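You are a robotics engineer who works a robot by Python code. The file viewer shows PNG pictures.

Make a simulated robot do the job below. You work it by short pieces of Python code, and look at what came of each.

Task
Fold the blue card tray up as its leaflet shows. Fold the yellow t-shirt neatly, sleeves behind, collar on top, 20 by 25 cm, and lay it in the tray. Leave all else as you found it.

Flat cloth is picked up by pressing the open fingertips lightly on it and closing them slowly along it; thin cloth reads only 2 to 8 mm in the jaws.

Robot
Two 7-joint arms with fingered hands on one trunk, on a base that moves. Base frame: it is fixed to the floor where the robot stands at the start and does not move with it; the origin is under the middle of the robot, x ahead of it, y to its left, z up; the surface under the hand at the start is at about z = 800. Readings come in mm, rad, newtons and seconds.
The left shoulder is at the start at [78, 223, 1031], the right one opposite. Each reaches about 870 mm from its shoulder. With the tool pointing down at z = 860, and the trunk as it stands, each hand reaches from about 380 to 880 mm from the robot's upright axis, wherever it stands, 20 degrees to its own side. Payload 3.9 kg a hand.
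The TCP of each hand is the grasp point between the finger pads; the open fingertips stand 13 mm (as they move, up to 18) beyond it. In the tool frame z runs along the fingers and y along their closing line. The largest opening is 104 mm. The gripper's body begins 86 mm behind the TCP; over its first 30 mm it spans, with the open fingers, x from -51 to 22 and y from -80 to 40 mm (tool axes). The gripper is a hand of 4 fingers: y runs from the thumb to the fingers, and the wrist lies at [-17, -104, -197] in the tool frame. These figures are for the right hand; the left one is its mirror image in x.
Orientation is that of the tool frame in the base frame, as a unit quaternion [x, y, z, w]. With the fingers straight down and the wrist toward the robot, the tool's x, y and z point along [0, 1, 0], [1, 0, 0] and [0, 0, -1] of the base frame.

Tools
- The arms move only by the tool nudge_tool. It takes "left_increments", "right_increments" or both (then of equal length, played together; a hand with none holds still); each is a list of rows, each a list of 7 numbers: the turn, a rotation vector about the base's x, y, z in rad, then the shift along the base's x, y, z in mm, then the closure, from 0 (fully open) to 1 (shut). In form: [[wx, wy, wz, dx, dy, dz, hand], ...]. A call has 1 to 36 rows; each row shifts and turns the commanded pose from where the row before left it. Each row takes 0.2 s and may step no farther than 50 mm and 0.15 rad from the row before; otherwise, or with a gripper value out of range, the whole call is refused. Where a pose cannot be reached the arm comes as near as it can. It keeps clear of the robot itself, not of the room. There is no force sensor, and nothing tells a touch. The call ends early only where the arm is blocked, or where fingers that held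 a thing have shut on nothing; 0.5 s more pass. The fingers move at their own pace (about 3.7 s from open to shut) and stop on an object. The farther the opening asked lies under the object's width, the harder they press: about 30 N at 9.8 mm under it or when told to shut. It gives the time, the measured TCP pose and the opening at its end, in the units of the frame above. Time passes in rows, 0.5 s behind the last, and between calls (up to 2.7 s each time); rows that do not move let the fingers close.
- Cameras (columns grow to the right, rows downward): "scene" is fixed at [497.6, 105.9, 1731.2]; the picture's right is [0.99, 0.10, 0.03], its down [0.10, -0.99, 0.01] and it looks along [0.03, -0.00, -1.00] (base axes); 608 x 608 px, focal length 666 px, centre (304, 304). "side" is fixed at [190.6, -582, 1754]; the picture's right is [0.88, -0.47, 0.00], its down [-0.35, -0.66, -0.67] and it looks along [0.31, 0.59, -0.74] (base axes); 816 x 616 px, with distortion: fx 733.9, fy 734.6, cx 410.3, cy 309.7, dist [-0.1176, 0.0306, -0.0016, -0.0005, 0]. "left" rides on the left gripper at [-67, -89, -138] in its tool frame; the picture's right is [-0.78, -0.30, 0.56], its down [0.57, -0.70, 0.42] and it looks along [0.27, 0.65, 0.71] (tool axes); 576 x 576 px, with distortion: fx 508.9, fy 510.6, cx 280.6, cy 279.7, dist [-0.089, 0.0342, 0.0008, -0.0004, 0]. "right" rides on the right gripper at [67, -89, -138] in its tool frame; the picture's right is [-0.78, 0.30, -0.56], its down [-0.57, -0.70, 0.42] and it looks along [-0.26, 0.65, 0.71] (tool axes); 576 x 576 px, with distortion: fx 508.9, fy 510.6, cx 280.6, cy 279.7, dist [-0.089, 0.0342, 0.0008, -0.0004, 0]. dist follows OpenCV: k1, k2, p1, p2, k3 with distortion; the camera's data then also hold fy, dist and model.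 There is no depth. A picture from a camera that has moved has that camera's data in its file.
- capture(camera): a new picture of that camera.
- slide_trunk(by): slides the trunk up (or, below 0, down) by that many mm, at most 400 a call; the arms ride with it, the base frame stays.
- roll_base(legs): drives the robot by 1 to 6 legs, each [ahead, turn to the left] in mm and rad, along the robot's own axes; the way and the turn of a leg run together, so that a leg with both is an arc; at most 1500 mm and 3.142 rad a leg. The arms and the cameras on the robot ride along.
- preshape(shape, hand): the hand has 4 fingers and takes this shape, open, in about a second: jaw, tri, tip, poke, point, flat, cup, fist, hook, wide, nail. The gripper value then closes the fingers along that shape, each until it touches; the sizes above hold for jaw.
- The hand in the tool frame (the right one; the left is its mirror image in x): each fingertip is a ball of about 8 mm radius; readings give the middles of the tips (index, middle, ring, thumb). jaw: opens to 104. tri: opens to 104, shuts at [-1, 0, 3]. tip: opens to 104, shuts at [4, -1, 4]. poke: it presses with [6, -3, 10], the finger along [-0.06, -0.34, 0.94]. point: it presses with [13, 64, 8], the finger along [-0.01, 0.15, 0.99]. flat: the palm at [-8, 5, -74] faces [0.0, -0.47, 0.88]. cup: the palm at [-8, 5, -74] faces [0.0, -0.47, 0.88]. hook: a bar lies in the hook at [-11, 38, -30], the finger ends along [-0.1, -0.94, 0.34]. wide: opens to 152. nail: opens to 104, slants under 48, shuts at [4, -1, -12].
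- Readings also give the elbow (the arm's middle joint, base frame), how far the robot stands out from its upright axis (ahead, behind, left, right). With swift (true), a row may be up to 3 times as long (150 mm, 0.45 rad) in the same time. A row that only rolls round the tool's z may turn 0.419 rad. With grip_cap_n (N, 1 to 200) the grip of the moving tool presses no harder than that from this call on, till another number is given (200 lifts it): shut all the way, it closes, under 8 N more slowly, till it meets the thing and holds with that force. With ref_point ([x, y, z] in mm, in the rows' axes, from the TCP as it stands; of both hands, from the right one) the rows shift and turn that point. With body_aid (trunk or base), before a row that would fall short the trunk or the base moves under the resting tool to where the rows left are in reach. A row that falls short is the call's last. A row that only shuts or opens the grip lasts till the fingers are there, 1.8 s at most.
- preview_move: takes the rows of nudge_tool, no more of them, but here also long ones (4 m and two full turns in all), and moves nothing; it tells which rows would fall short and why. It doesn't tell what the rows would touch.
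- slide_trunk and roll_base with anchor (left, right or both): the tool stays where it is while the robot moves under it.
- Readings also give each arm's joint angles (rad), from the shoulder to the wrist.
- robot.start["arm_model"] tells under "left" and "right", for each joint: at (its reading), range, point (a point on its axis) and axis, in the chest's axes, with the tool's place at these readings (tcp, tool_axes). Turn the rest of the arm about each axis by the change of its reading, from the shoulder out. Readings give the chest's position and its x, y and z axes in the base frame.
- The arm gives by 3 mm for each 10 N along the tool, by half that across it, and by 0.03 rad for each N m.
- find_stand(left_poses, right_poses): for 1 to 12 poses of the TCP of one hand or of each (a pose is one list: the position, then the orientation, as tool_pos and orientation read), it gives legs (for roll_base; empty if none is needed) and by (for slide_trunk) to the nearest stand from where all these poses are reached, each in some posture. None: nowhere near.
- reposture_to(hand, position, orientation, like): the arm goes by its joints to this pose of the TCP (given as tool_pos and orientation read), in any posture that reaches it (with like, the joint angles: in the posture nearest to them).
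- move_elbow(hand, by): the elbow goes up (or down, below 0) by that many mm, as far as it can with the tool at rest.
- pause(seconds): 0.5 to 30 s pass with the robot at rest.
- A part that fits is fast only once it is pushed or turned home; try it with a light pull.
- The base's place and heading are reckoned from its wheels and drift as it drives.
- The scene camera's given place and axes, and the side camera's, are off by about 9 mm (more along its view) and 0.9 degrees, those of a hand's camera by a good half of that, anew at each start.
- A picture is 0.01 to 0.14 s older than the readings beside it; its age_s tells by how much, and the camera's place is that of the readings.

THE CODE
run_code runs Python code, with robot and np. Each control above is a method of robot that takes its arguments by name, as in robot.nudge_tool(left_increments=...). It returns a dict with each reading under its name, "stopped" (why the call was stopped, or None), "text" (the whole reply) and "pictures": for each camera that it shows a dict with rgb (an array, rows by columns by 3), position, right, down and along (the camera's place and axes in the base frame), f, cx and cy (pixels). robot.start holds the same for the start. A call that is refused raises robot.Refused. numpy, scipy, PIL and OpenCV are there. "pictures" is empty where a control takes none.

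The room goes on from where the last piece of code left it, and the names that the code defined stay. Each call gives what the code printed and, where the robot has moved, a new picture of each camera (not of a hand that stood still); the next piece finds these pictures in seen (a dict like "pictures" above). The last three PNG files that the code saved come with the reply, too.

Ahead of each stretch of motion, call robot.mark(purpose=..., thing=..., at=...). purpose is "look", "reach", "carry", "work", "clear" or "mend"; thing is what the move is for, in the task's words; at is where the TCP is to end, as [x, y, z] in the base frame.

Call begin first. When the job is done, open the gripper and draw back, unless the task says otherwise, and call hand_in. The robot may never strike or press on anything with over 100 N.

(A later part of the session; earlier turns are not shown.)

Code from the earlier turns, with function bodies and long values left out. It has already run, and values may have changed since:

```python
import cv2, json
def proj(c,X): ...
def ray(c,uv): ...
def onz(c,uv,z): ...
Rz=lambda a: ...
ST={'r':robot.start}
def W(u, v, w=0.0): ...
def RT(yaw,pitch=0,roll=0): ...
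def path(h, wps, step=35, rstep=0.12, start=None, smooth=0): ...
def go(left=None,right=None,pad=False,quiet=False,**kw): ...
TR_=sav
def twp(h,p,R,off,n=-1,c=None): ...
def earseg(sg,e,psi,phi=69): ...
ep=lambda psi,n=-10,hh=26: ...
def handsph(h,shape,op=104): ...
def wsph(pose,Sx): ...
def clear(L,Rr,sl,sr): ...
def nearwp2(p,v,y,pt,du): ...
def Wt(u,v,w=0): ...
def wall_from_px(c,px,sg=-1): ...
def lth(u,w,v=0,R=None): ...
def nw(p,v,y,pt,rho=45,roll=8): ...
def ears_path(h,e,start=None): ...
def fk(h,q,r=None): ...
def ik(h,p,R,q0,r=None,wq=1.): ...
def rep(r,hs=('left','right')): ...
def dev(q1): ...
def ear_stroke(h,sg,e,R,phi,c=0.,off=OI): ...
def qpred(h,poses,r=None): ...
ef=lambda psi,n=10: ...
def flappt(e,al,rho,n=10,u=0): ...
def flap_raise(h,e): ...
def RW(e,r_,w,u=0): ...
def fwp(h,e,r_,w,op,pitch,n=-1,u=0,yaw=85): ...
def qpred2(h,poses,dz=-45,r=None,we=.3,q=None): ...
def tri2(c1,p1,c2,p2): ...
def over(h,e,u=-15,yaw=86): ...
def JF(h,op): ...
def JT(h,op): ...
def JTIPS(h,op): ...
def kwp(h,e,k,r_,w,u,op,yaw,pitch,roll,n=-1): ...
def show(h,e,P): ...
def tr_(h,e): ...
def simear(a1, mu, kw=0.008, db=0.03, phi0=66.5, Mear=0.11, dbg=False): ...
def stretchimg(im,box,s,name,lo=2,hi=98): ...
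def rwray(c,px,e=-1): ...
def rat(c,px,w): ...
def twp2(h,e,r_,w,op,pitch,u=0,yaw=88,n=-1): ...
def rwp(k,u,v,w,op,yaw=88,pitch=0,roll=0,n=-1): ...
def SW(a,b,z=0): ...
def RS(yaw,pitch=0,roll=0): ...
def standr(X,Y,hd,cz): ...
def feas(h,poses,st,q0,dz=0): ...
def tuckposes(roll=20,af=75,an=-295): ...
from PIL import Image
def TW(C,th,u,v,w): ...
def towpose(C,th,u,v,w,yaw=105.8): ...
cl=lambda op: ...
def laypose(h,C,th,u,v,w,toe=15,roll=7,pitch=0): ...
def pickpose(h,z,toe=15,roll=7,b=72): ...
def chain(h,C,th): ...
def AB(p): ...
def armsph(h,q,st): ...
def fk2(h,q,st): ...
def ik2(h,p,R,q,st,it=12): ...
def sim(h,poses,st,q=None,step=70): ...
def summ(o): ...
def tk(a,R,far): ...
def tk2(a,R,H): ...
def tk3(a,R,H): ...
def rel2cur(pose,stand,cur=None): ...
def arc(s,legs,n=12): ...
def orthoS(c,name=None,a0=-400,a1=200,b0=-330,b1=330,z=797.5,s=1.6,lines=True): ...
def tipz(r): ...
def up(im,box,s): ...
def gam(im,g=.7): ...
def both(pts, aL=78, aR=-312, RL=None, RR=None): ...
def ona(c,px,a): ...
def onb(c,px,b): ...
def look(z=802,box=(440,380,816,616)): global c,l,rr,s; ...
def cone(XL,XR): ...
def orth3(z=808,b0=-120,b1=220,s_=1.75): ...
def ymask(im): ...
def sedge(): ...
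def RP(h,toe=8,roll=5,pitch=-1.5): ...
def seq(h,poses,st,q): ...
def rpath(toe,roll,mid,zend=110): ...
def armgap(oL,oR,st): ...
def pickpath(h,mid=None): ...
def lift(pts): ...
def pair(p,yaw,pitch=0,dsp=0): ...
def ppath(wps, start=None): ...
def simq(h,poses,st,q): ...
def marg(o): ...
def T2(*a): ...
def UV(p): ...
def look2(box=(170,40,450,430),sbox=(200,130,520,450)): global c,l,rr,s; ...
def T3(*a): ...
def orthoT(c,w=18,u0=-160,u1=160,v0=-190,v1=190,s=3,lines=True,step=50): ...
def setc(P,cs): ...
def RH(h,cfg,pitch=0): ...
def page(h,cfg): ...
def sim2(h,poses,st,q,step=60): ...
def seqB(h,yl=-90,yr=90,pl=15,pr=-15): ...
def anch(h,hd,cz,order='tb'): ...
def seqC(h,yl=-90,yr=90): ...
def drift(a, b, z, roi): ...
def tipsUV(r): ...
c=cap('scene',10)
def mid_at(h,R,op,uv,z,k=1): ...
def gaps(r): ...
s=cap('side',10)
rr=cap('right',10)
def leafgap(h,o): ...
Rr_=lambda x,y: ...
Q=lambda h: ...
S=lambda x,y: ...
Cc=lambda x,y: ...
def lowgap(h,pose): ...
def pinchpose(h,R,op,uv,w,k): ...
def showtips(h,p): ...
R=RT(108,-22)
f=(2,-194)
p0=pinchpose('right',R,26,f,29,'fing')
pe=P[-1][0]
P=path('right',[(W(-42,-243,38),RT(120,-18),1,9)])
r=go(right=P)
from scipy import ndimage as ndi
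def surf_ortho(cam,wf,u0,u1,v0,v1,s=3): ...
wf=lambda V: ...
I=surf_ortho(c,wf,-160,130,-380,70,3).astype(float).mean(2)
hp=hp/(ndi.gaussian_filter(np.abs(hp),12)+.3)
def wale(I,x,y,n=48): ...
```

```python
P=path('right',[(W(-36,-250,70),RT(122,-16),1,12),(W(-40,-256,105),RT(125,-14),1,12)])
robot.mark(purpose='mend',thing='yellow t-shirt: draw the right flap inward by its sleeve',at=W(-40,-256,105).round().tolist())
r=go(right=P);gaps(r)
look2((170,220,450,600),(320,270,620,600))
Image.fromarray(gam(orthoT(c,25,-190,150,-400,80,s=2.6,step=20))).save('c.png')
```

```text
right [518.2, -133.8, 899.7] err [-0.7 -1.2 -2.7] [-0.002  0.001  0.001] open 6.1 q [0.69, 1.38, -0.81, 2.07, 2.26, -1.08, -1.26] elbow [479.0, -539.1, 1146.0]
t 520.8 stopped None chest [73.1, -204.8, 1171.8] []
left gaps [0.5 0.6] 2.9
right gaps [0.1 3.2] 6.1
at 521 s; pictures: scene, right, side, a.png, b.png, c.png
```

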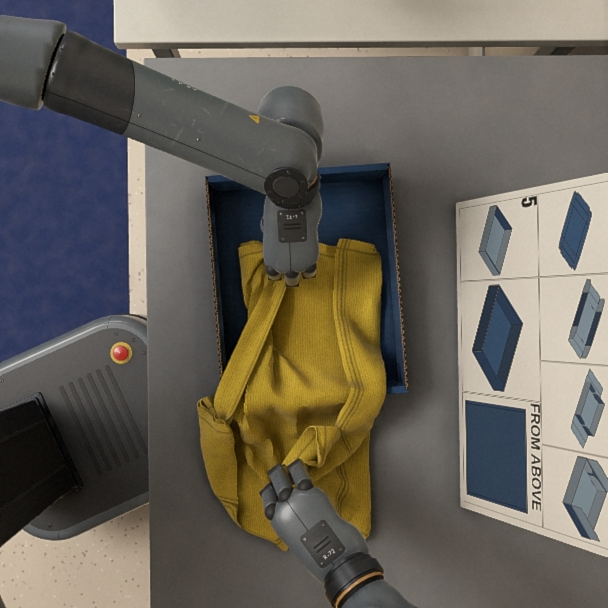

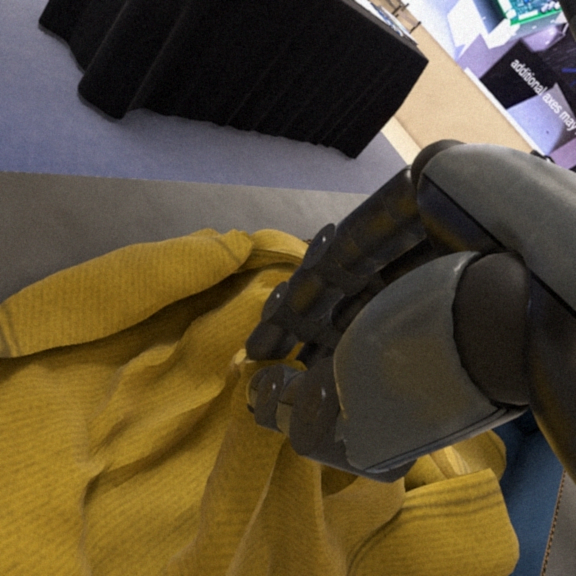

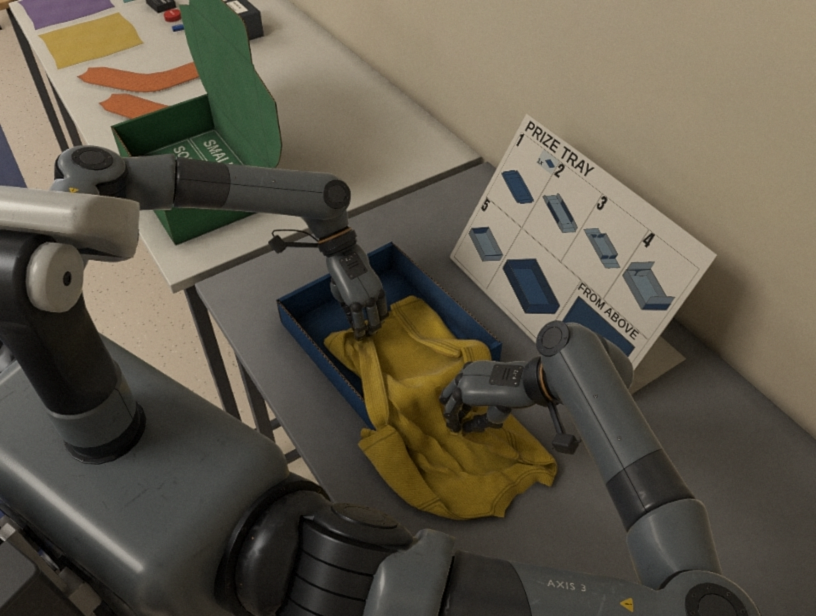

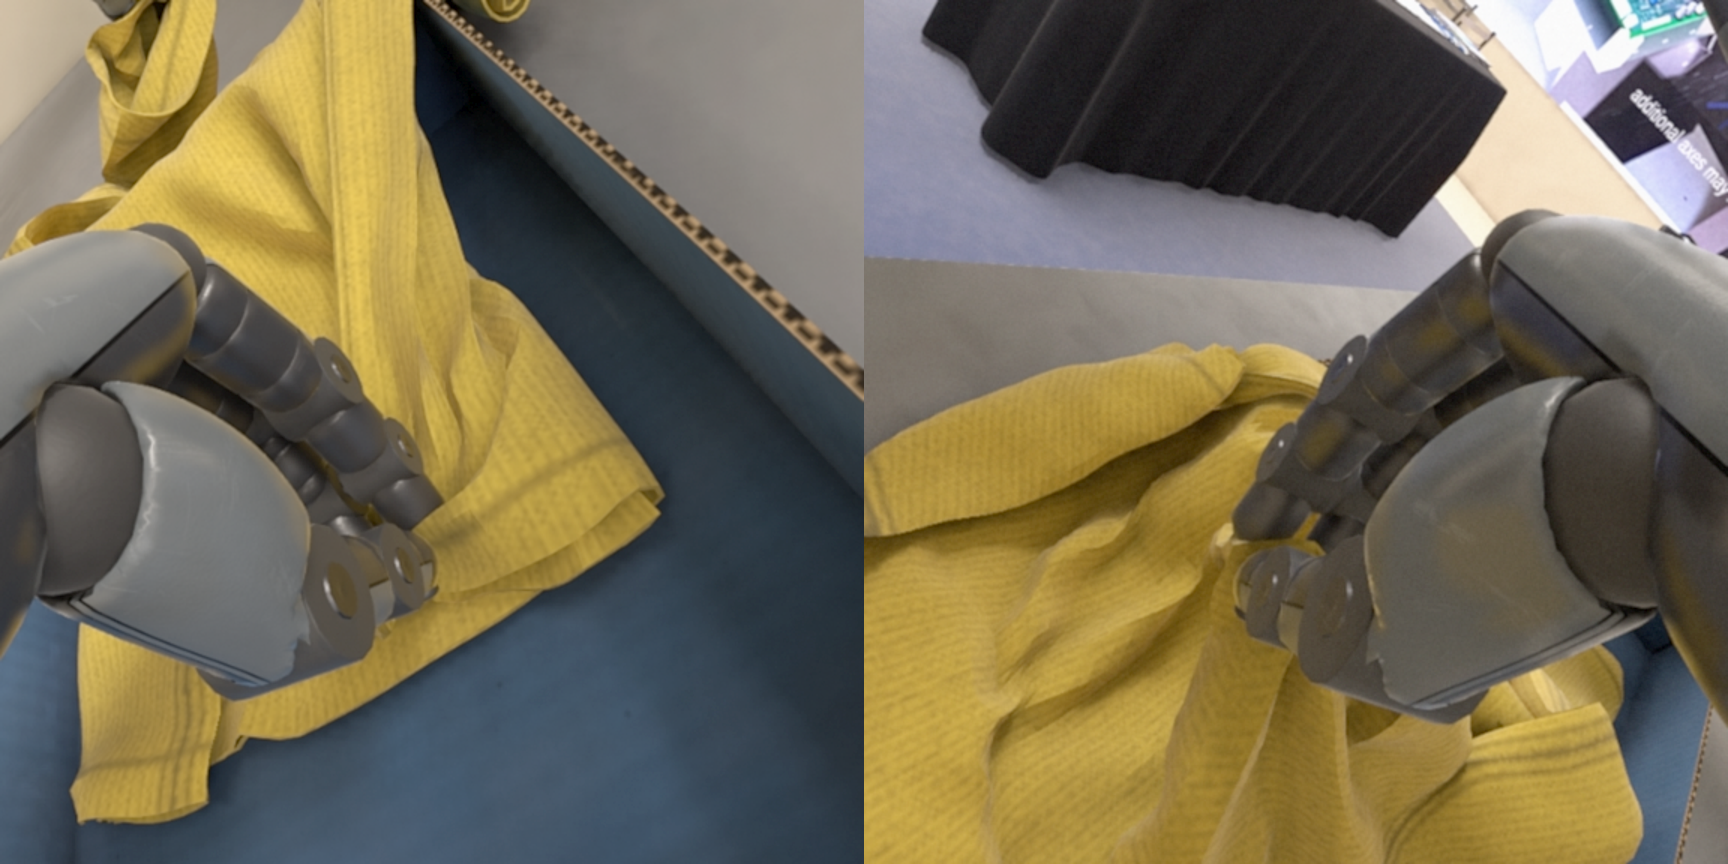

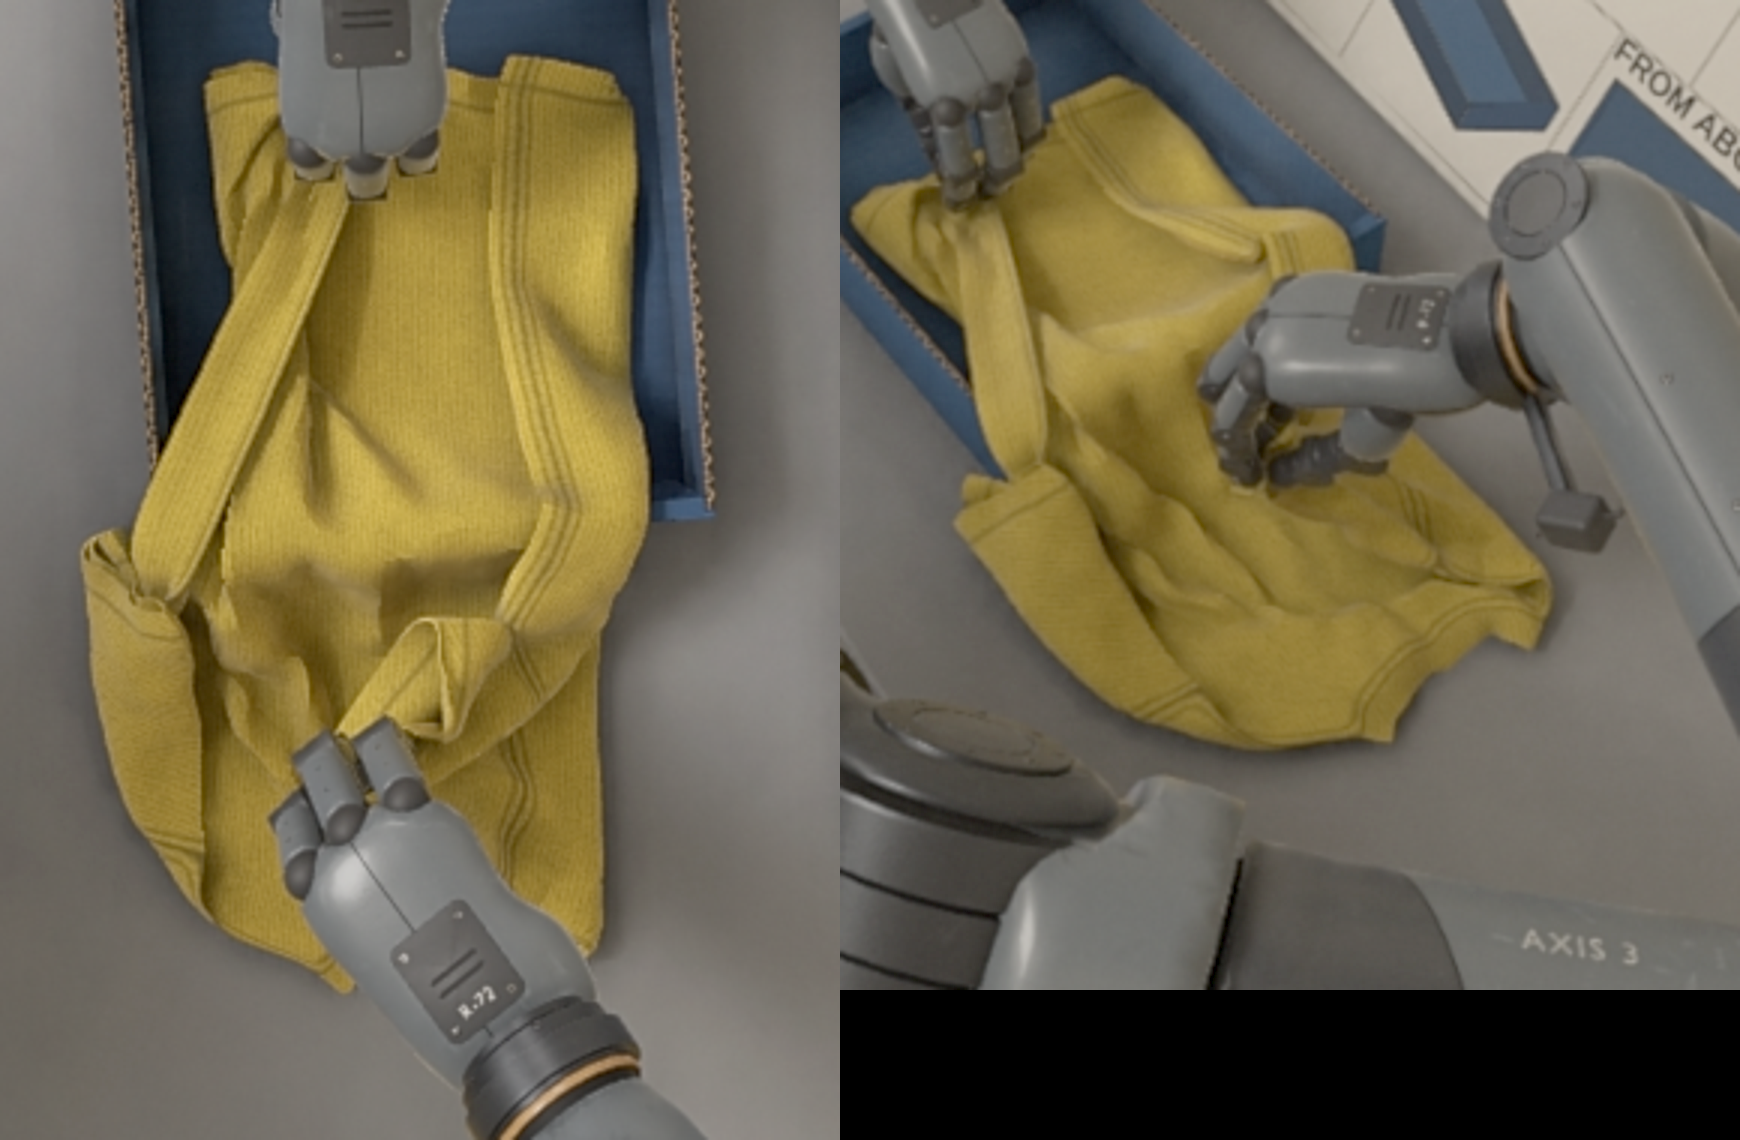

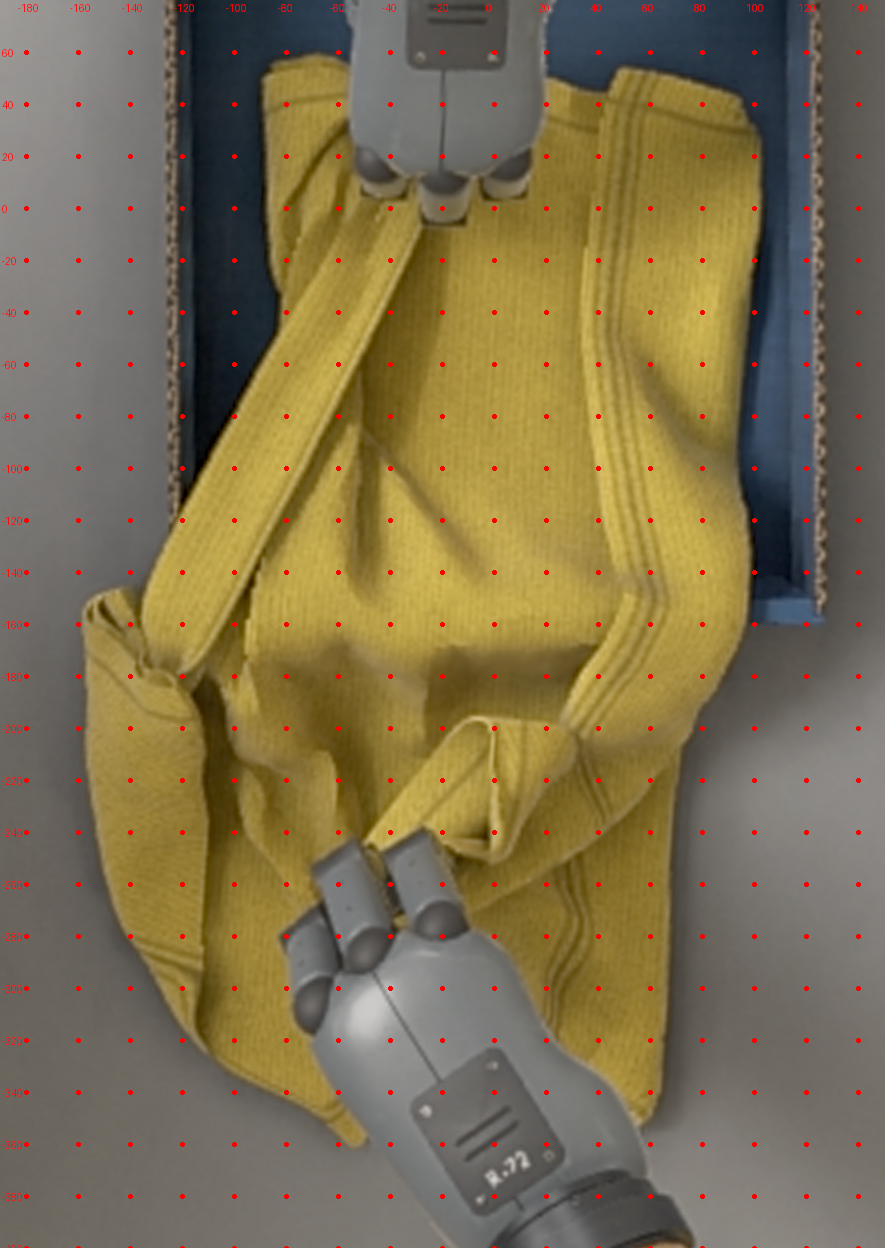

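```python
R=RT(128,-14)
P=path('right',[(W(-50,-258,66),RT(127,-14),1,14),(W(-58,-260,28),R,1,11)])
e=P[-1][0];T=JTIPS('right',3);fc=UV(e+R@((T[0]+T[1])/2));print(fc)
for op in (8,13,18,23): P.append([e+[0,0,(op-8)*.25],R,cl(op)])
P+=path('right',[(e+[0,0,38],RT(135,-12),cl(32),14),(W(-85,-250,105),RT(150,-8),cl(44),20)],start=P[-1])
o=simq('right',P,ST['r'],Q('right'));print(o[-1].round(2),o[:,7].max(),min(leafgap('right',o)))
robot.mark(purpose='mend',thing='yellow t-shirt: lay the right sleeve on the back',at=W(-85,-250,105).round().tolist())
r=go(right=P);gaps(r)
look2((170,220,450,600),(320,270,620,600))
Image.fromarray(gam(orthoT(c,25,-190,150,-400,80,s=2.6,step=20))).save('c.png')
```

```text
[ -63.29663862 -251.92119633   25.55642667]
[ 0.83  1.24 -0.89  2.11  2.16 -1.34 -1.35  0.  ] 0.0004615896744905791 172
right [473.2, -134.5, 899.8] err [-0.3 -2.  -2.6] [0.002 0.001 0.005] open 42.7 q [0.83, 1.25, -0.9, 2.11, 2.16, -1.33, -1.36] elbow [502.0, -502.1, 1135.0]
t 524.7 stopped None chest [72.9, -204.5, 1170.8] []
left gaps [0.5 0.6] 2.9
right gaps [45.3 46.7] 42.7
at 525 s; pictures: scene, right, side, a.png, b.png, c.png
```

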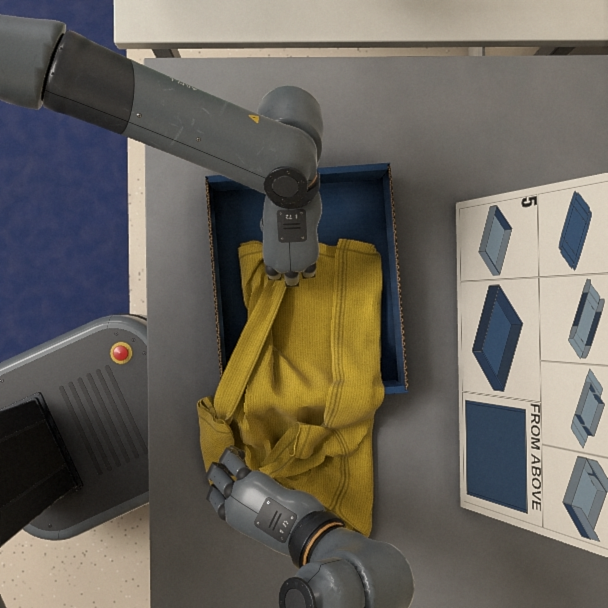

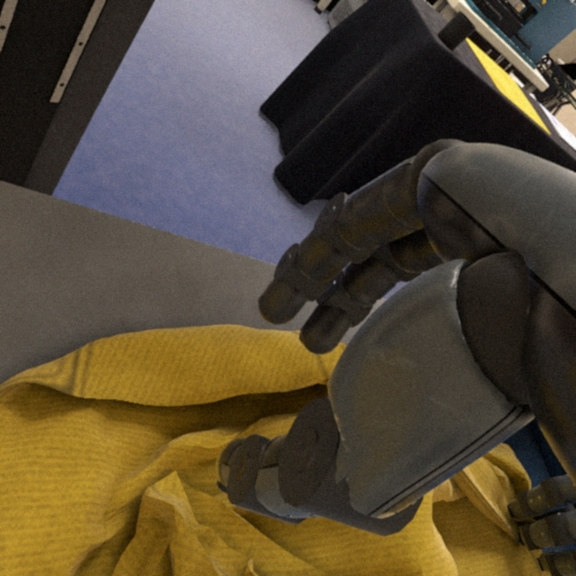

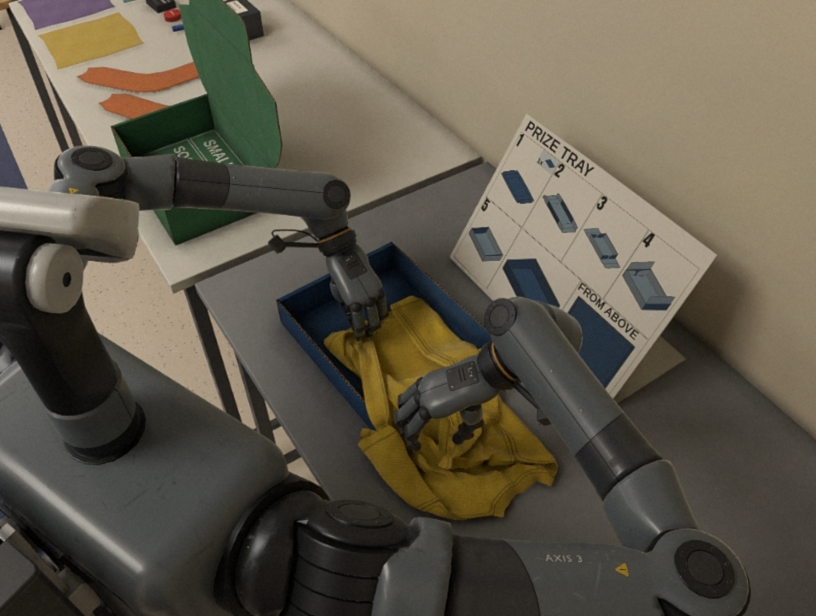

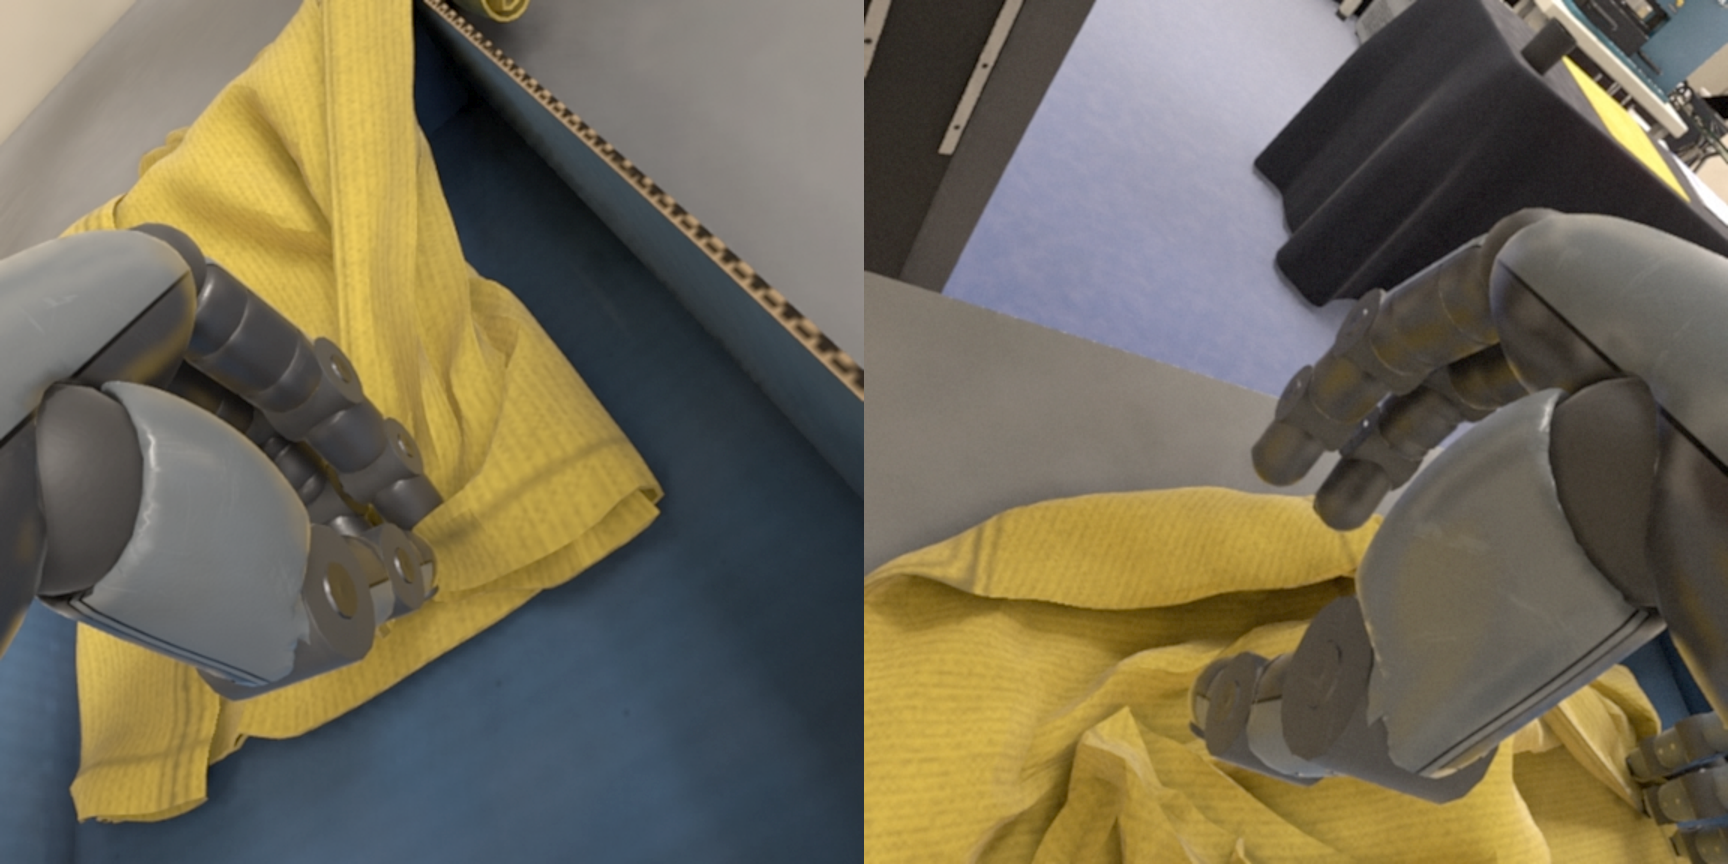

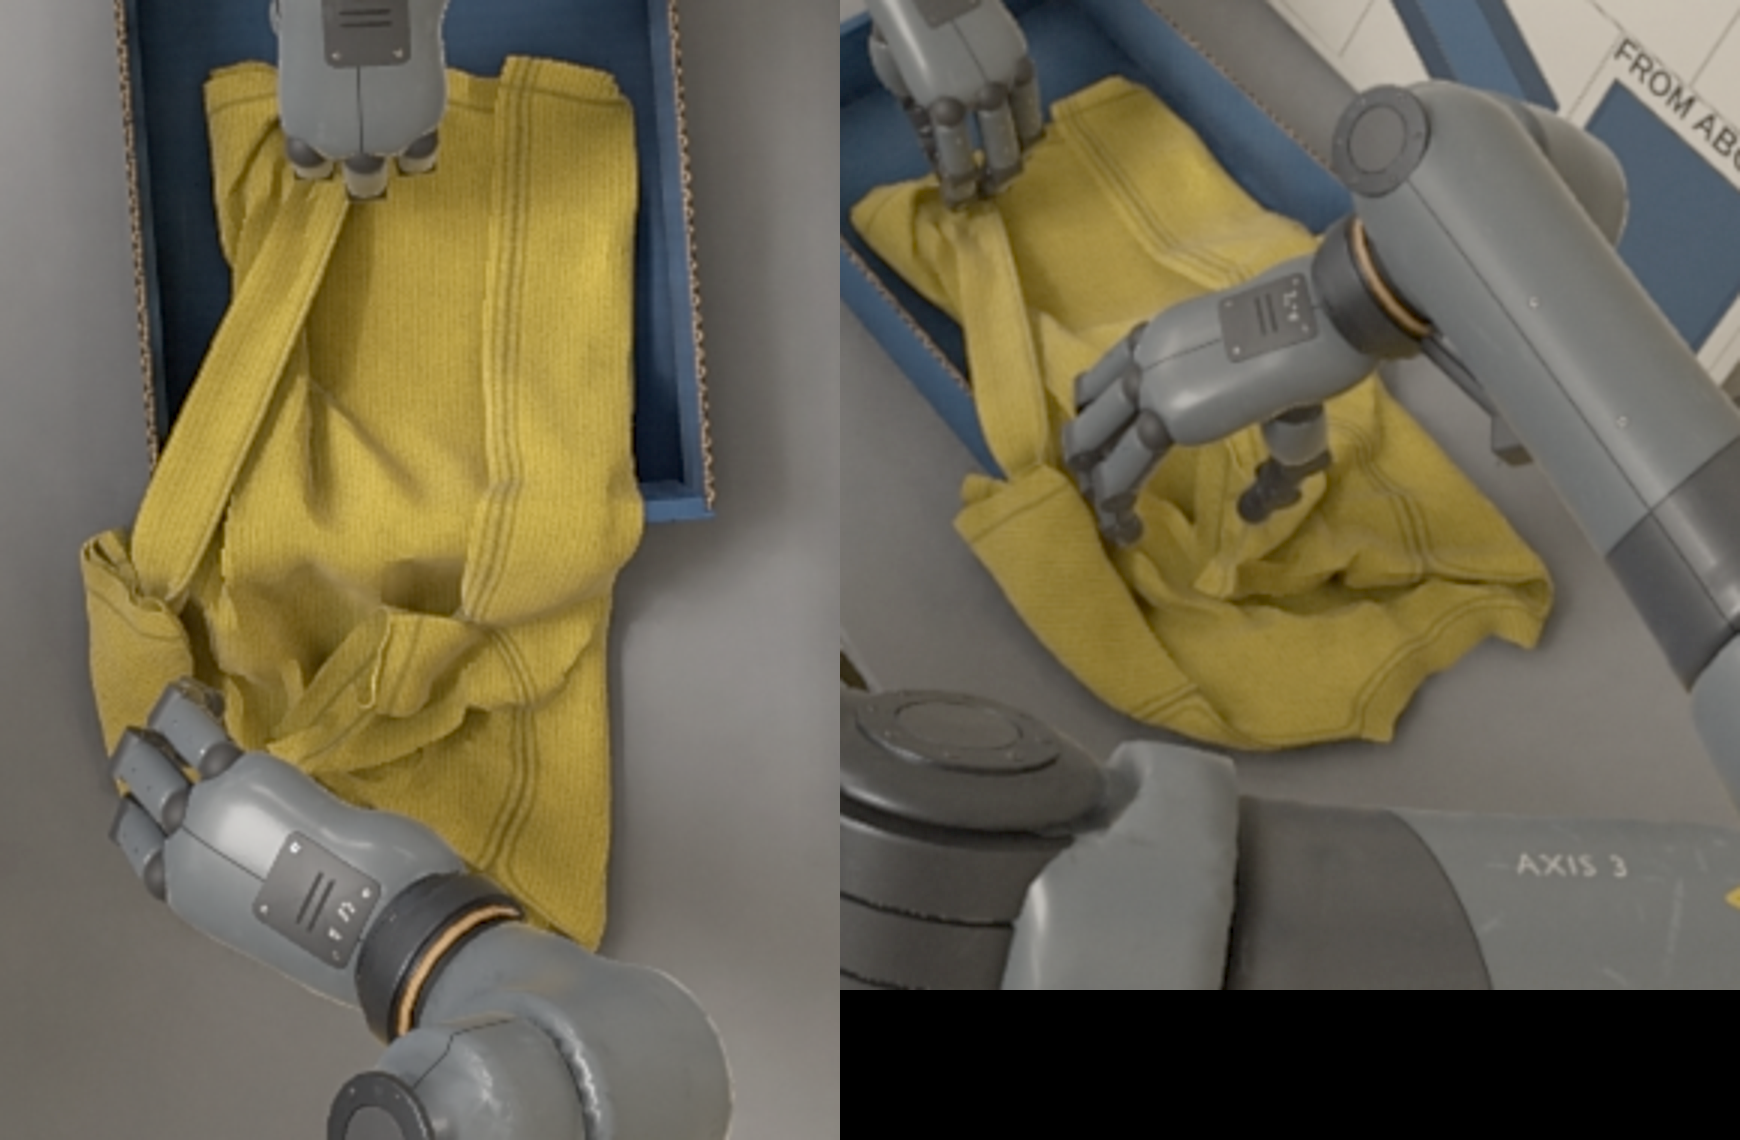

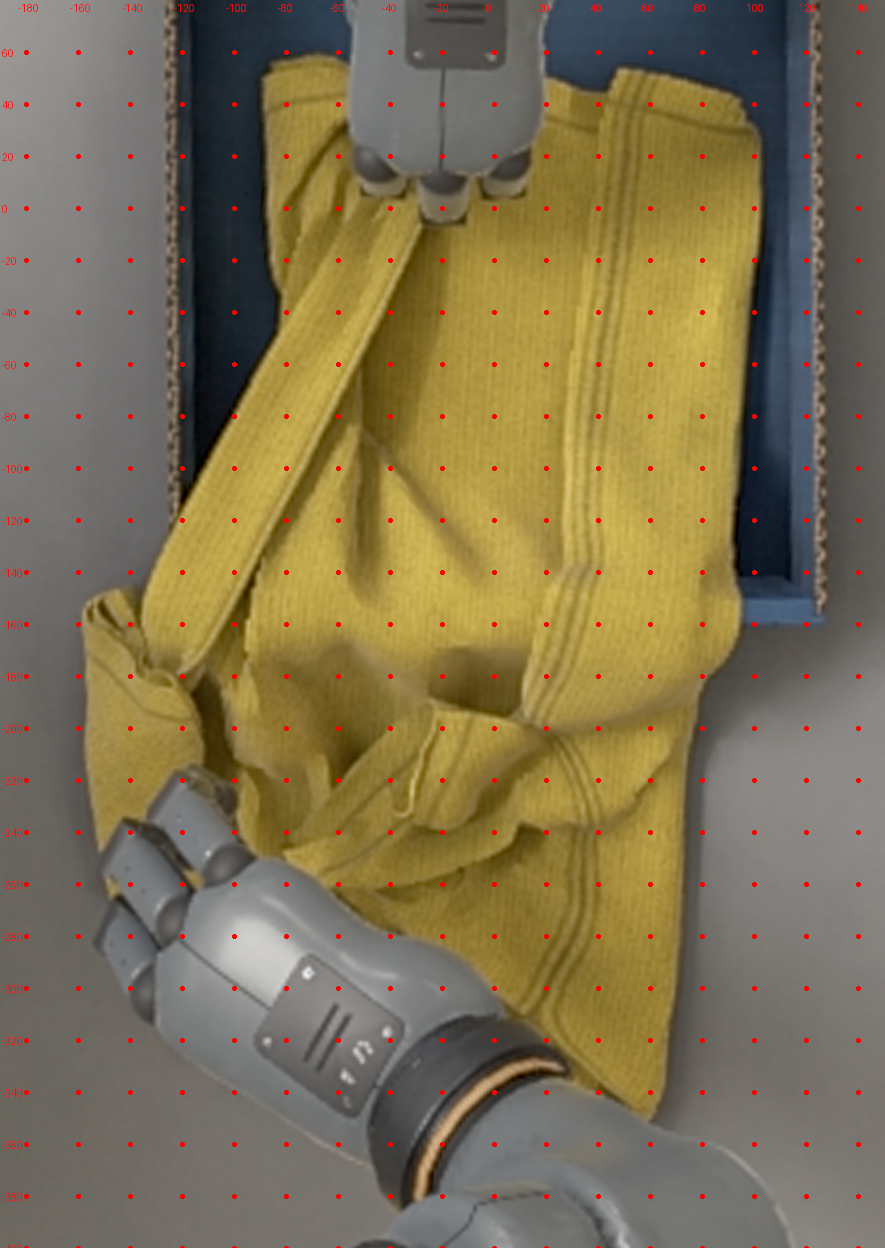

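```python
def onu(cam,px,u):
    p,v=ray(cam,np.atleast_2d(px).astype(float));p=UV(p);v=v@Rz(np.radians(TR_['th']));t=(u-p[0])/v[:,0];return (p+v*t[:,None]).round()
print(onu(rr,[(80,398),(130,402),(175,406),(220,399),(270,390),(320,384)],-108))
Image.fromarray(gam(up(s['rgb'],(350,410,470,530),9),.6)).save('a.png')
Image.fromarray(gam(up(rr['rgb'],(0,280,400,576),3.5))).save('b.png')
def curve3(camA,pa,camB,pb):
    # points on A matched to polyline on B along the epipolar line
    pb=np.array(pb,float);B=np.vstack([np.linspace(pb[i],pb[i+1],40) for i in range(len(pb)-1)]);out=[]
    for a in pa:
        ws=np.arange(-3,110,.5);X=np.vstack([onz(camA,np.array([a],float),797.4+w) for w in ws]);uv=proj(camB,X)
        d=np.linalg.norm(uv[:,None]-B[None],axis=2).min(1);i=d.argmin();out.append(np.r_[UV(X[i]).round(),d[i].round(1)])
    return np.array(out)
```

```text
[[-108. -292.   29.]
 [-108. -270.   28.]
 [-108. -247.   25.]
 [-108. -230.   36.]
 [-108. -210.   49.]
 [-108. -187.   59.]]
at 525 s; pictures: a.png, b.png
```

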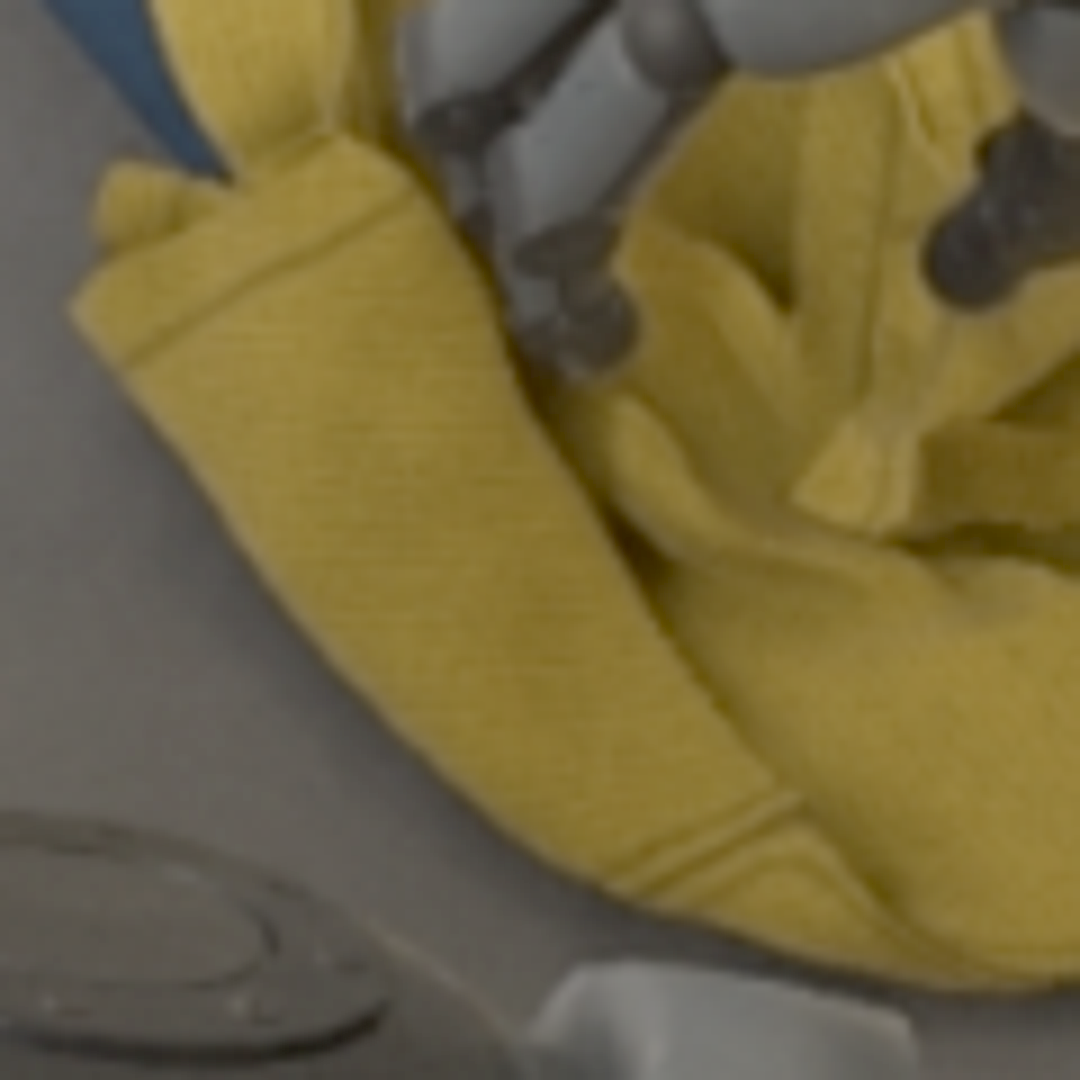

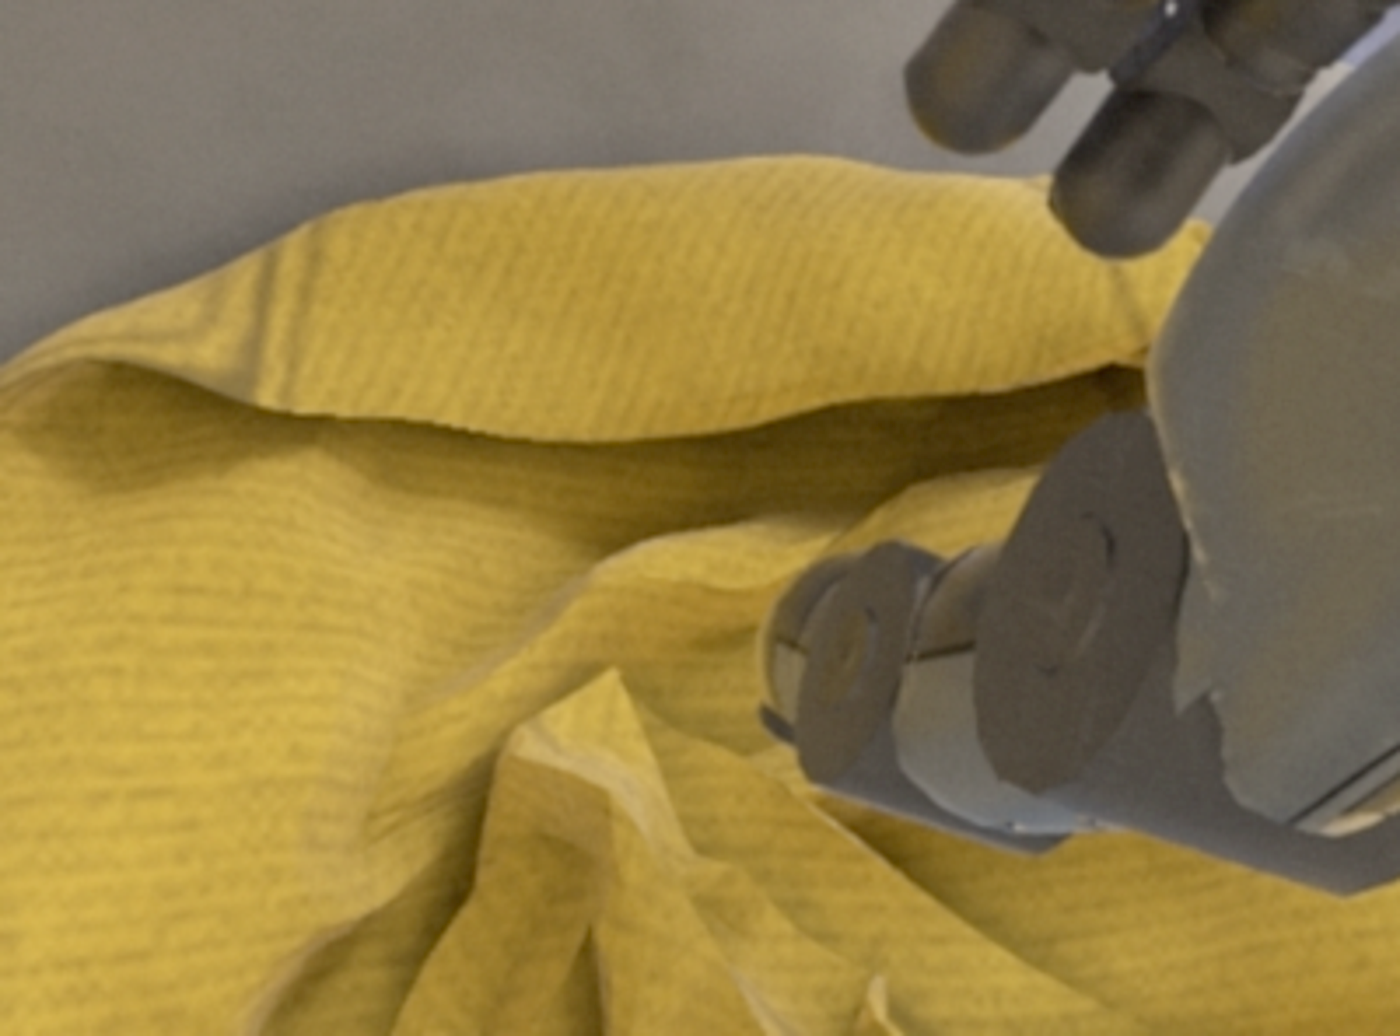

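```python
pr=[(x/3.5,280+y/3.5) for x,y in [(262,405),(420,420),(600,442),(720,432),(850,402),(1000,388),(1110,363)]]
ps=[(350+x/9,410+y/9) for x,y in [(340,135),(415,180),(480,270),(530,410),(620,550),(700,680),(805,800),(860,880)]]
print(curve3(rr,pr,s,ps))
pr2=[(x/3.5,280+y/3.5) for x,y in [(600,575),(700,530),(900,485),(1020,468)]]
ps2=[(350+x/9,410+y/9) for x,y in [(590,380),(610,440),(625,500),(690,560),(760,560)]]
print(onu(rr,pr2,-95))
```

```text
[[-113.  -290.    18.     0.2]
 [-113.  -270.    17.     0.2]
 [-110.  -246.    19.     0.2]
 [-110.  -231.    25.     0.2]
 [-110.  -217.    36.     0.1]
 [-108.  -201.    50.     0.1]
 [-109.  -186.    57.     0.1]]
[[ -95. -243.   11.]
 [ -95. -238.   29.]
 [ -95. -219.   46.]
 [ -95. -204.   53.]]
at 525 s; pictures: none, as the robot has not moved
```

```python
for yaw in (150,160,168):
  for roll in (0,10,-10):
    R=RT(yaw,-8,roll);o=[]
    for op in (28,3):
        p=pinchpose('right',R,op,(-99,-224),31,'thumb');o.append(lowgap('right',p))
    q=sim2('right',[p],ST['r'],Q('right'))[-1]
    print(yaw,roll,o,q.round(2));showtips('right',pinchpose('right',R,28,(-99,-224),31,'thumb'))
```

```text
150 0 [(0.5, 23.3), (7.4, 23.3)] [ 0.79  1.1  -1.03  2.06  1.99 -1.23 -1.34  0.01]
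[[-139.9, -210.8, 34.0], [-130.3, -193.7, 35.4], [-120.6, -173.4, 39.5], [-99.0, -224.0, 31.0]]
150 10 [(-4.8, 22.0), (-0.3, 18.5)] [ 0.87  0.99 -1.08  1.94  2.03 -1.37 -1.25  0.02]
[[-139.9, -211.2, 35.6], [-130.8, -193.9, 33.6], [-121.4, -173.1, 33.8], [-99.0, -224.0, 31.0]]
150 -10 [(5.5, 23.3), (13.7, 22.5)] [ 0.7   1.19 -0.98  2.17  1.95 -1.08 -1.45  0.02]
[[-139.7, -210.1, 32.5], [-130.1, -193.7, 37.3], [-120.4, -174.6, 45.2], [-99.0, -224.0, 31.0]]
160 0 [(9.3, 23.3), (11.0, 23.3)] [ 0.83  1.03 -1.05  2.    2.   -1.36 -1.46  0.01]
[[-141.5, -218.1, 34.0], [-135.1, -199.6, 35.4], [-129.1, -177.9, 39.5], [-99.0, -224.0, 31.0]]
160 10 [(5.8, 22.0), (3.6, 18.5)] [ 0.91  0.93 -1.1   1.89  2.03 -1.49 -1.35  0.03]
[[-141.5, -218.5, 35.6], [-135.5, -199.9, 33.6], [-129.9, -177.7, 33.8], [-99.0, -224.0, 31.0]]
160 -10 [(11.7, 23.3), (17.1, 22.5)] [ 0.74  1.13 -0.99  2.1   1.99 -1.22 -1.58  0.01]
[[-141.5, -217.4, 32.5], [-134.8, -199.6, 37.3], [-128.7, -179.0, 45.2], [-99.0, -224.0, 31.0]]
168 0 [(16.5, 23.3), (15.1, 23.3)] [ 0.86  0.98 -1.06  1.96  2.   -1.46 -1.54  0.01]
[[-141.9, -224.1, 34.0], [-138.2, -204.8, 35.4], [-135.2, -182.6, 39.5], [-99.0, -224.0, 31.0]]
168 10 [(14.5, 22.0), (9.5, 18.5)] [ 0.94  0.88 -1.12  1.85  2.02 -1.58 -1.43  0.03]
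[[-141.8, -224.5, 35.6], [-138.5, -205.2, 33.6], [-136.0, -182.5, 33.8], [-99.0, -224.0, 31.0]]
168 -10 [(16.9, 23.3), (20.3, 22.5)] [ 0.78  1.07 -1.    2.05  2.01 -1.33 -1.67  0.01]
[[-142.0, -223.4, 32.5], [-137.9, -204.8, 37.3], [-134.6, -183.6, 45.2], [-99.0, -224.0, 31.0]]
at 525 s; pictures: none, as the robot has not moved
```

```python
R=RT(165,-8,-10);th=(-99,-219)
p0=pinchpose('right',R,29,th,32,'thumb');print(lowgap('right',p0));showtips('right',p0)
P=path('right',[(p0[0]+W(3,-4,36)-W(0,0,0),R,cl(29),-4),(p0[0],R,cl(29),9)],smooth=1)
for op in (25,21,17,13,9,5,0): P.append(pinchpose('right',R,op,th,32,'thumb'))
print(lowgap('right',P[-1]))
P+=[P[-1]]*2;pe=P[-1][0]
P+=path('right',[(pe+W(0,-10,28)-W(0,0,0),R,1,10)],start=P[-1])
robot.mark(purpose='mend',thing='yellow t-shirt: pinch the left sleeve',at=pe.round().tolist())
r=go(right=P);tipsUV(r);gaps(r)
look2((150,220,430,600),(300,270,600,600))
```

```text
(9.9, 24.3)
[[-142.9, -215.9, 33.6], [-137.8, -197.5, 38.4], [-133.4, -176.5, 46.3], [-99.0, -219.0, 32.0]]
(14.3, 23.2)
right [448.3, -115.0, 858.5] err [-0.5 -2.1 -2.5] [-0.003 -0.001  0.001] open 5.6 q [0.78, 1.14, -0.96, 2.12, 2.05, -1.31, -1.61] elbow [502.8, -487.1, 1104.9]
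t 529.2 stopped None chest [72.9, -204.7, 1171.0] []
left tips u,v,z [[-35.4, 30.8, 815.4], [-17.3, 34.3, 815.5], [2.4, 40.5, 817.8], [-29.0, 45.7, 818.6]]
right tips u,v,z [[-117.6, -233.4, 855.8], [-112.9, -216.6, 858.2], [-103.6, -199.4, 864.3], [-101.5, -230.4, 857.0]]
left gaps [0.5 0.6] 2.9
right gaps [0.4 1.9] 5.6
at 529 s; pictures: scene, right, side, a.png, b.png
```

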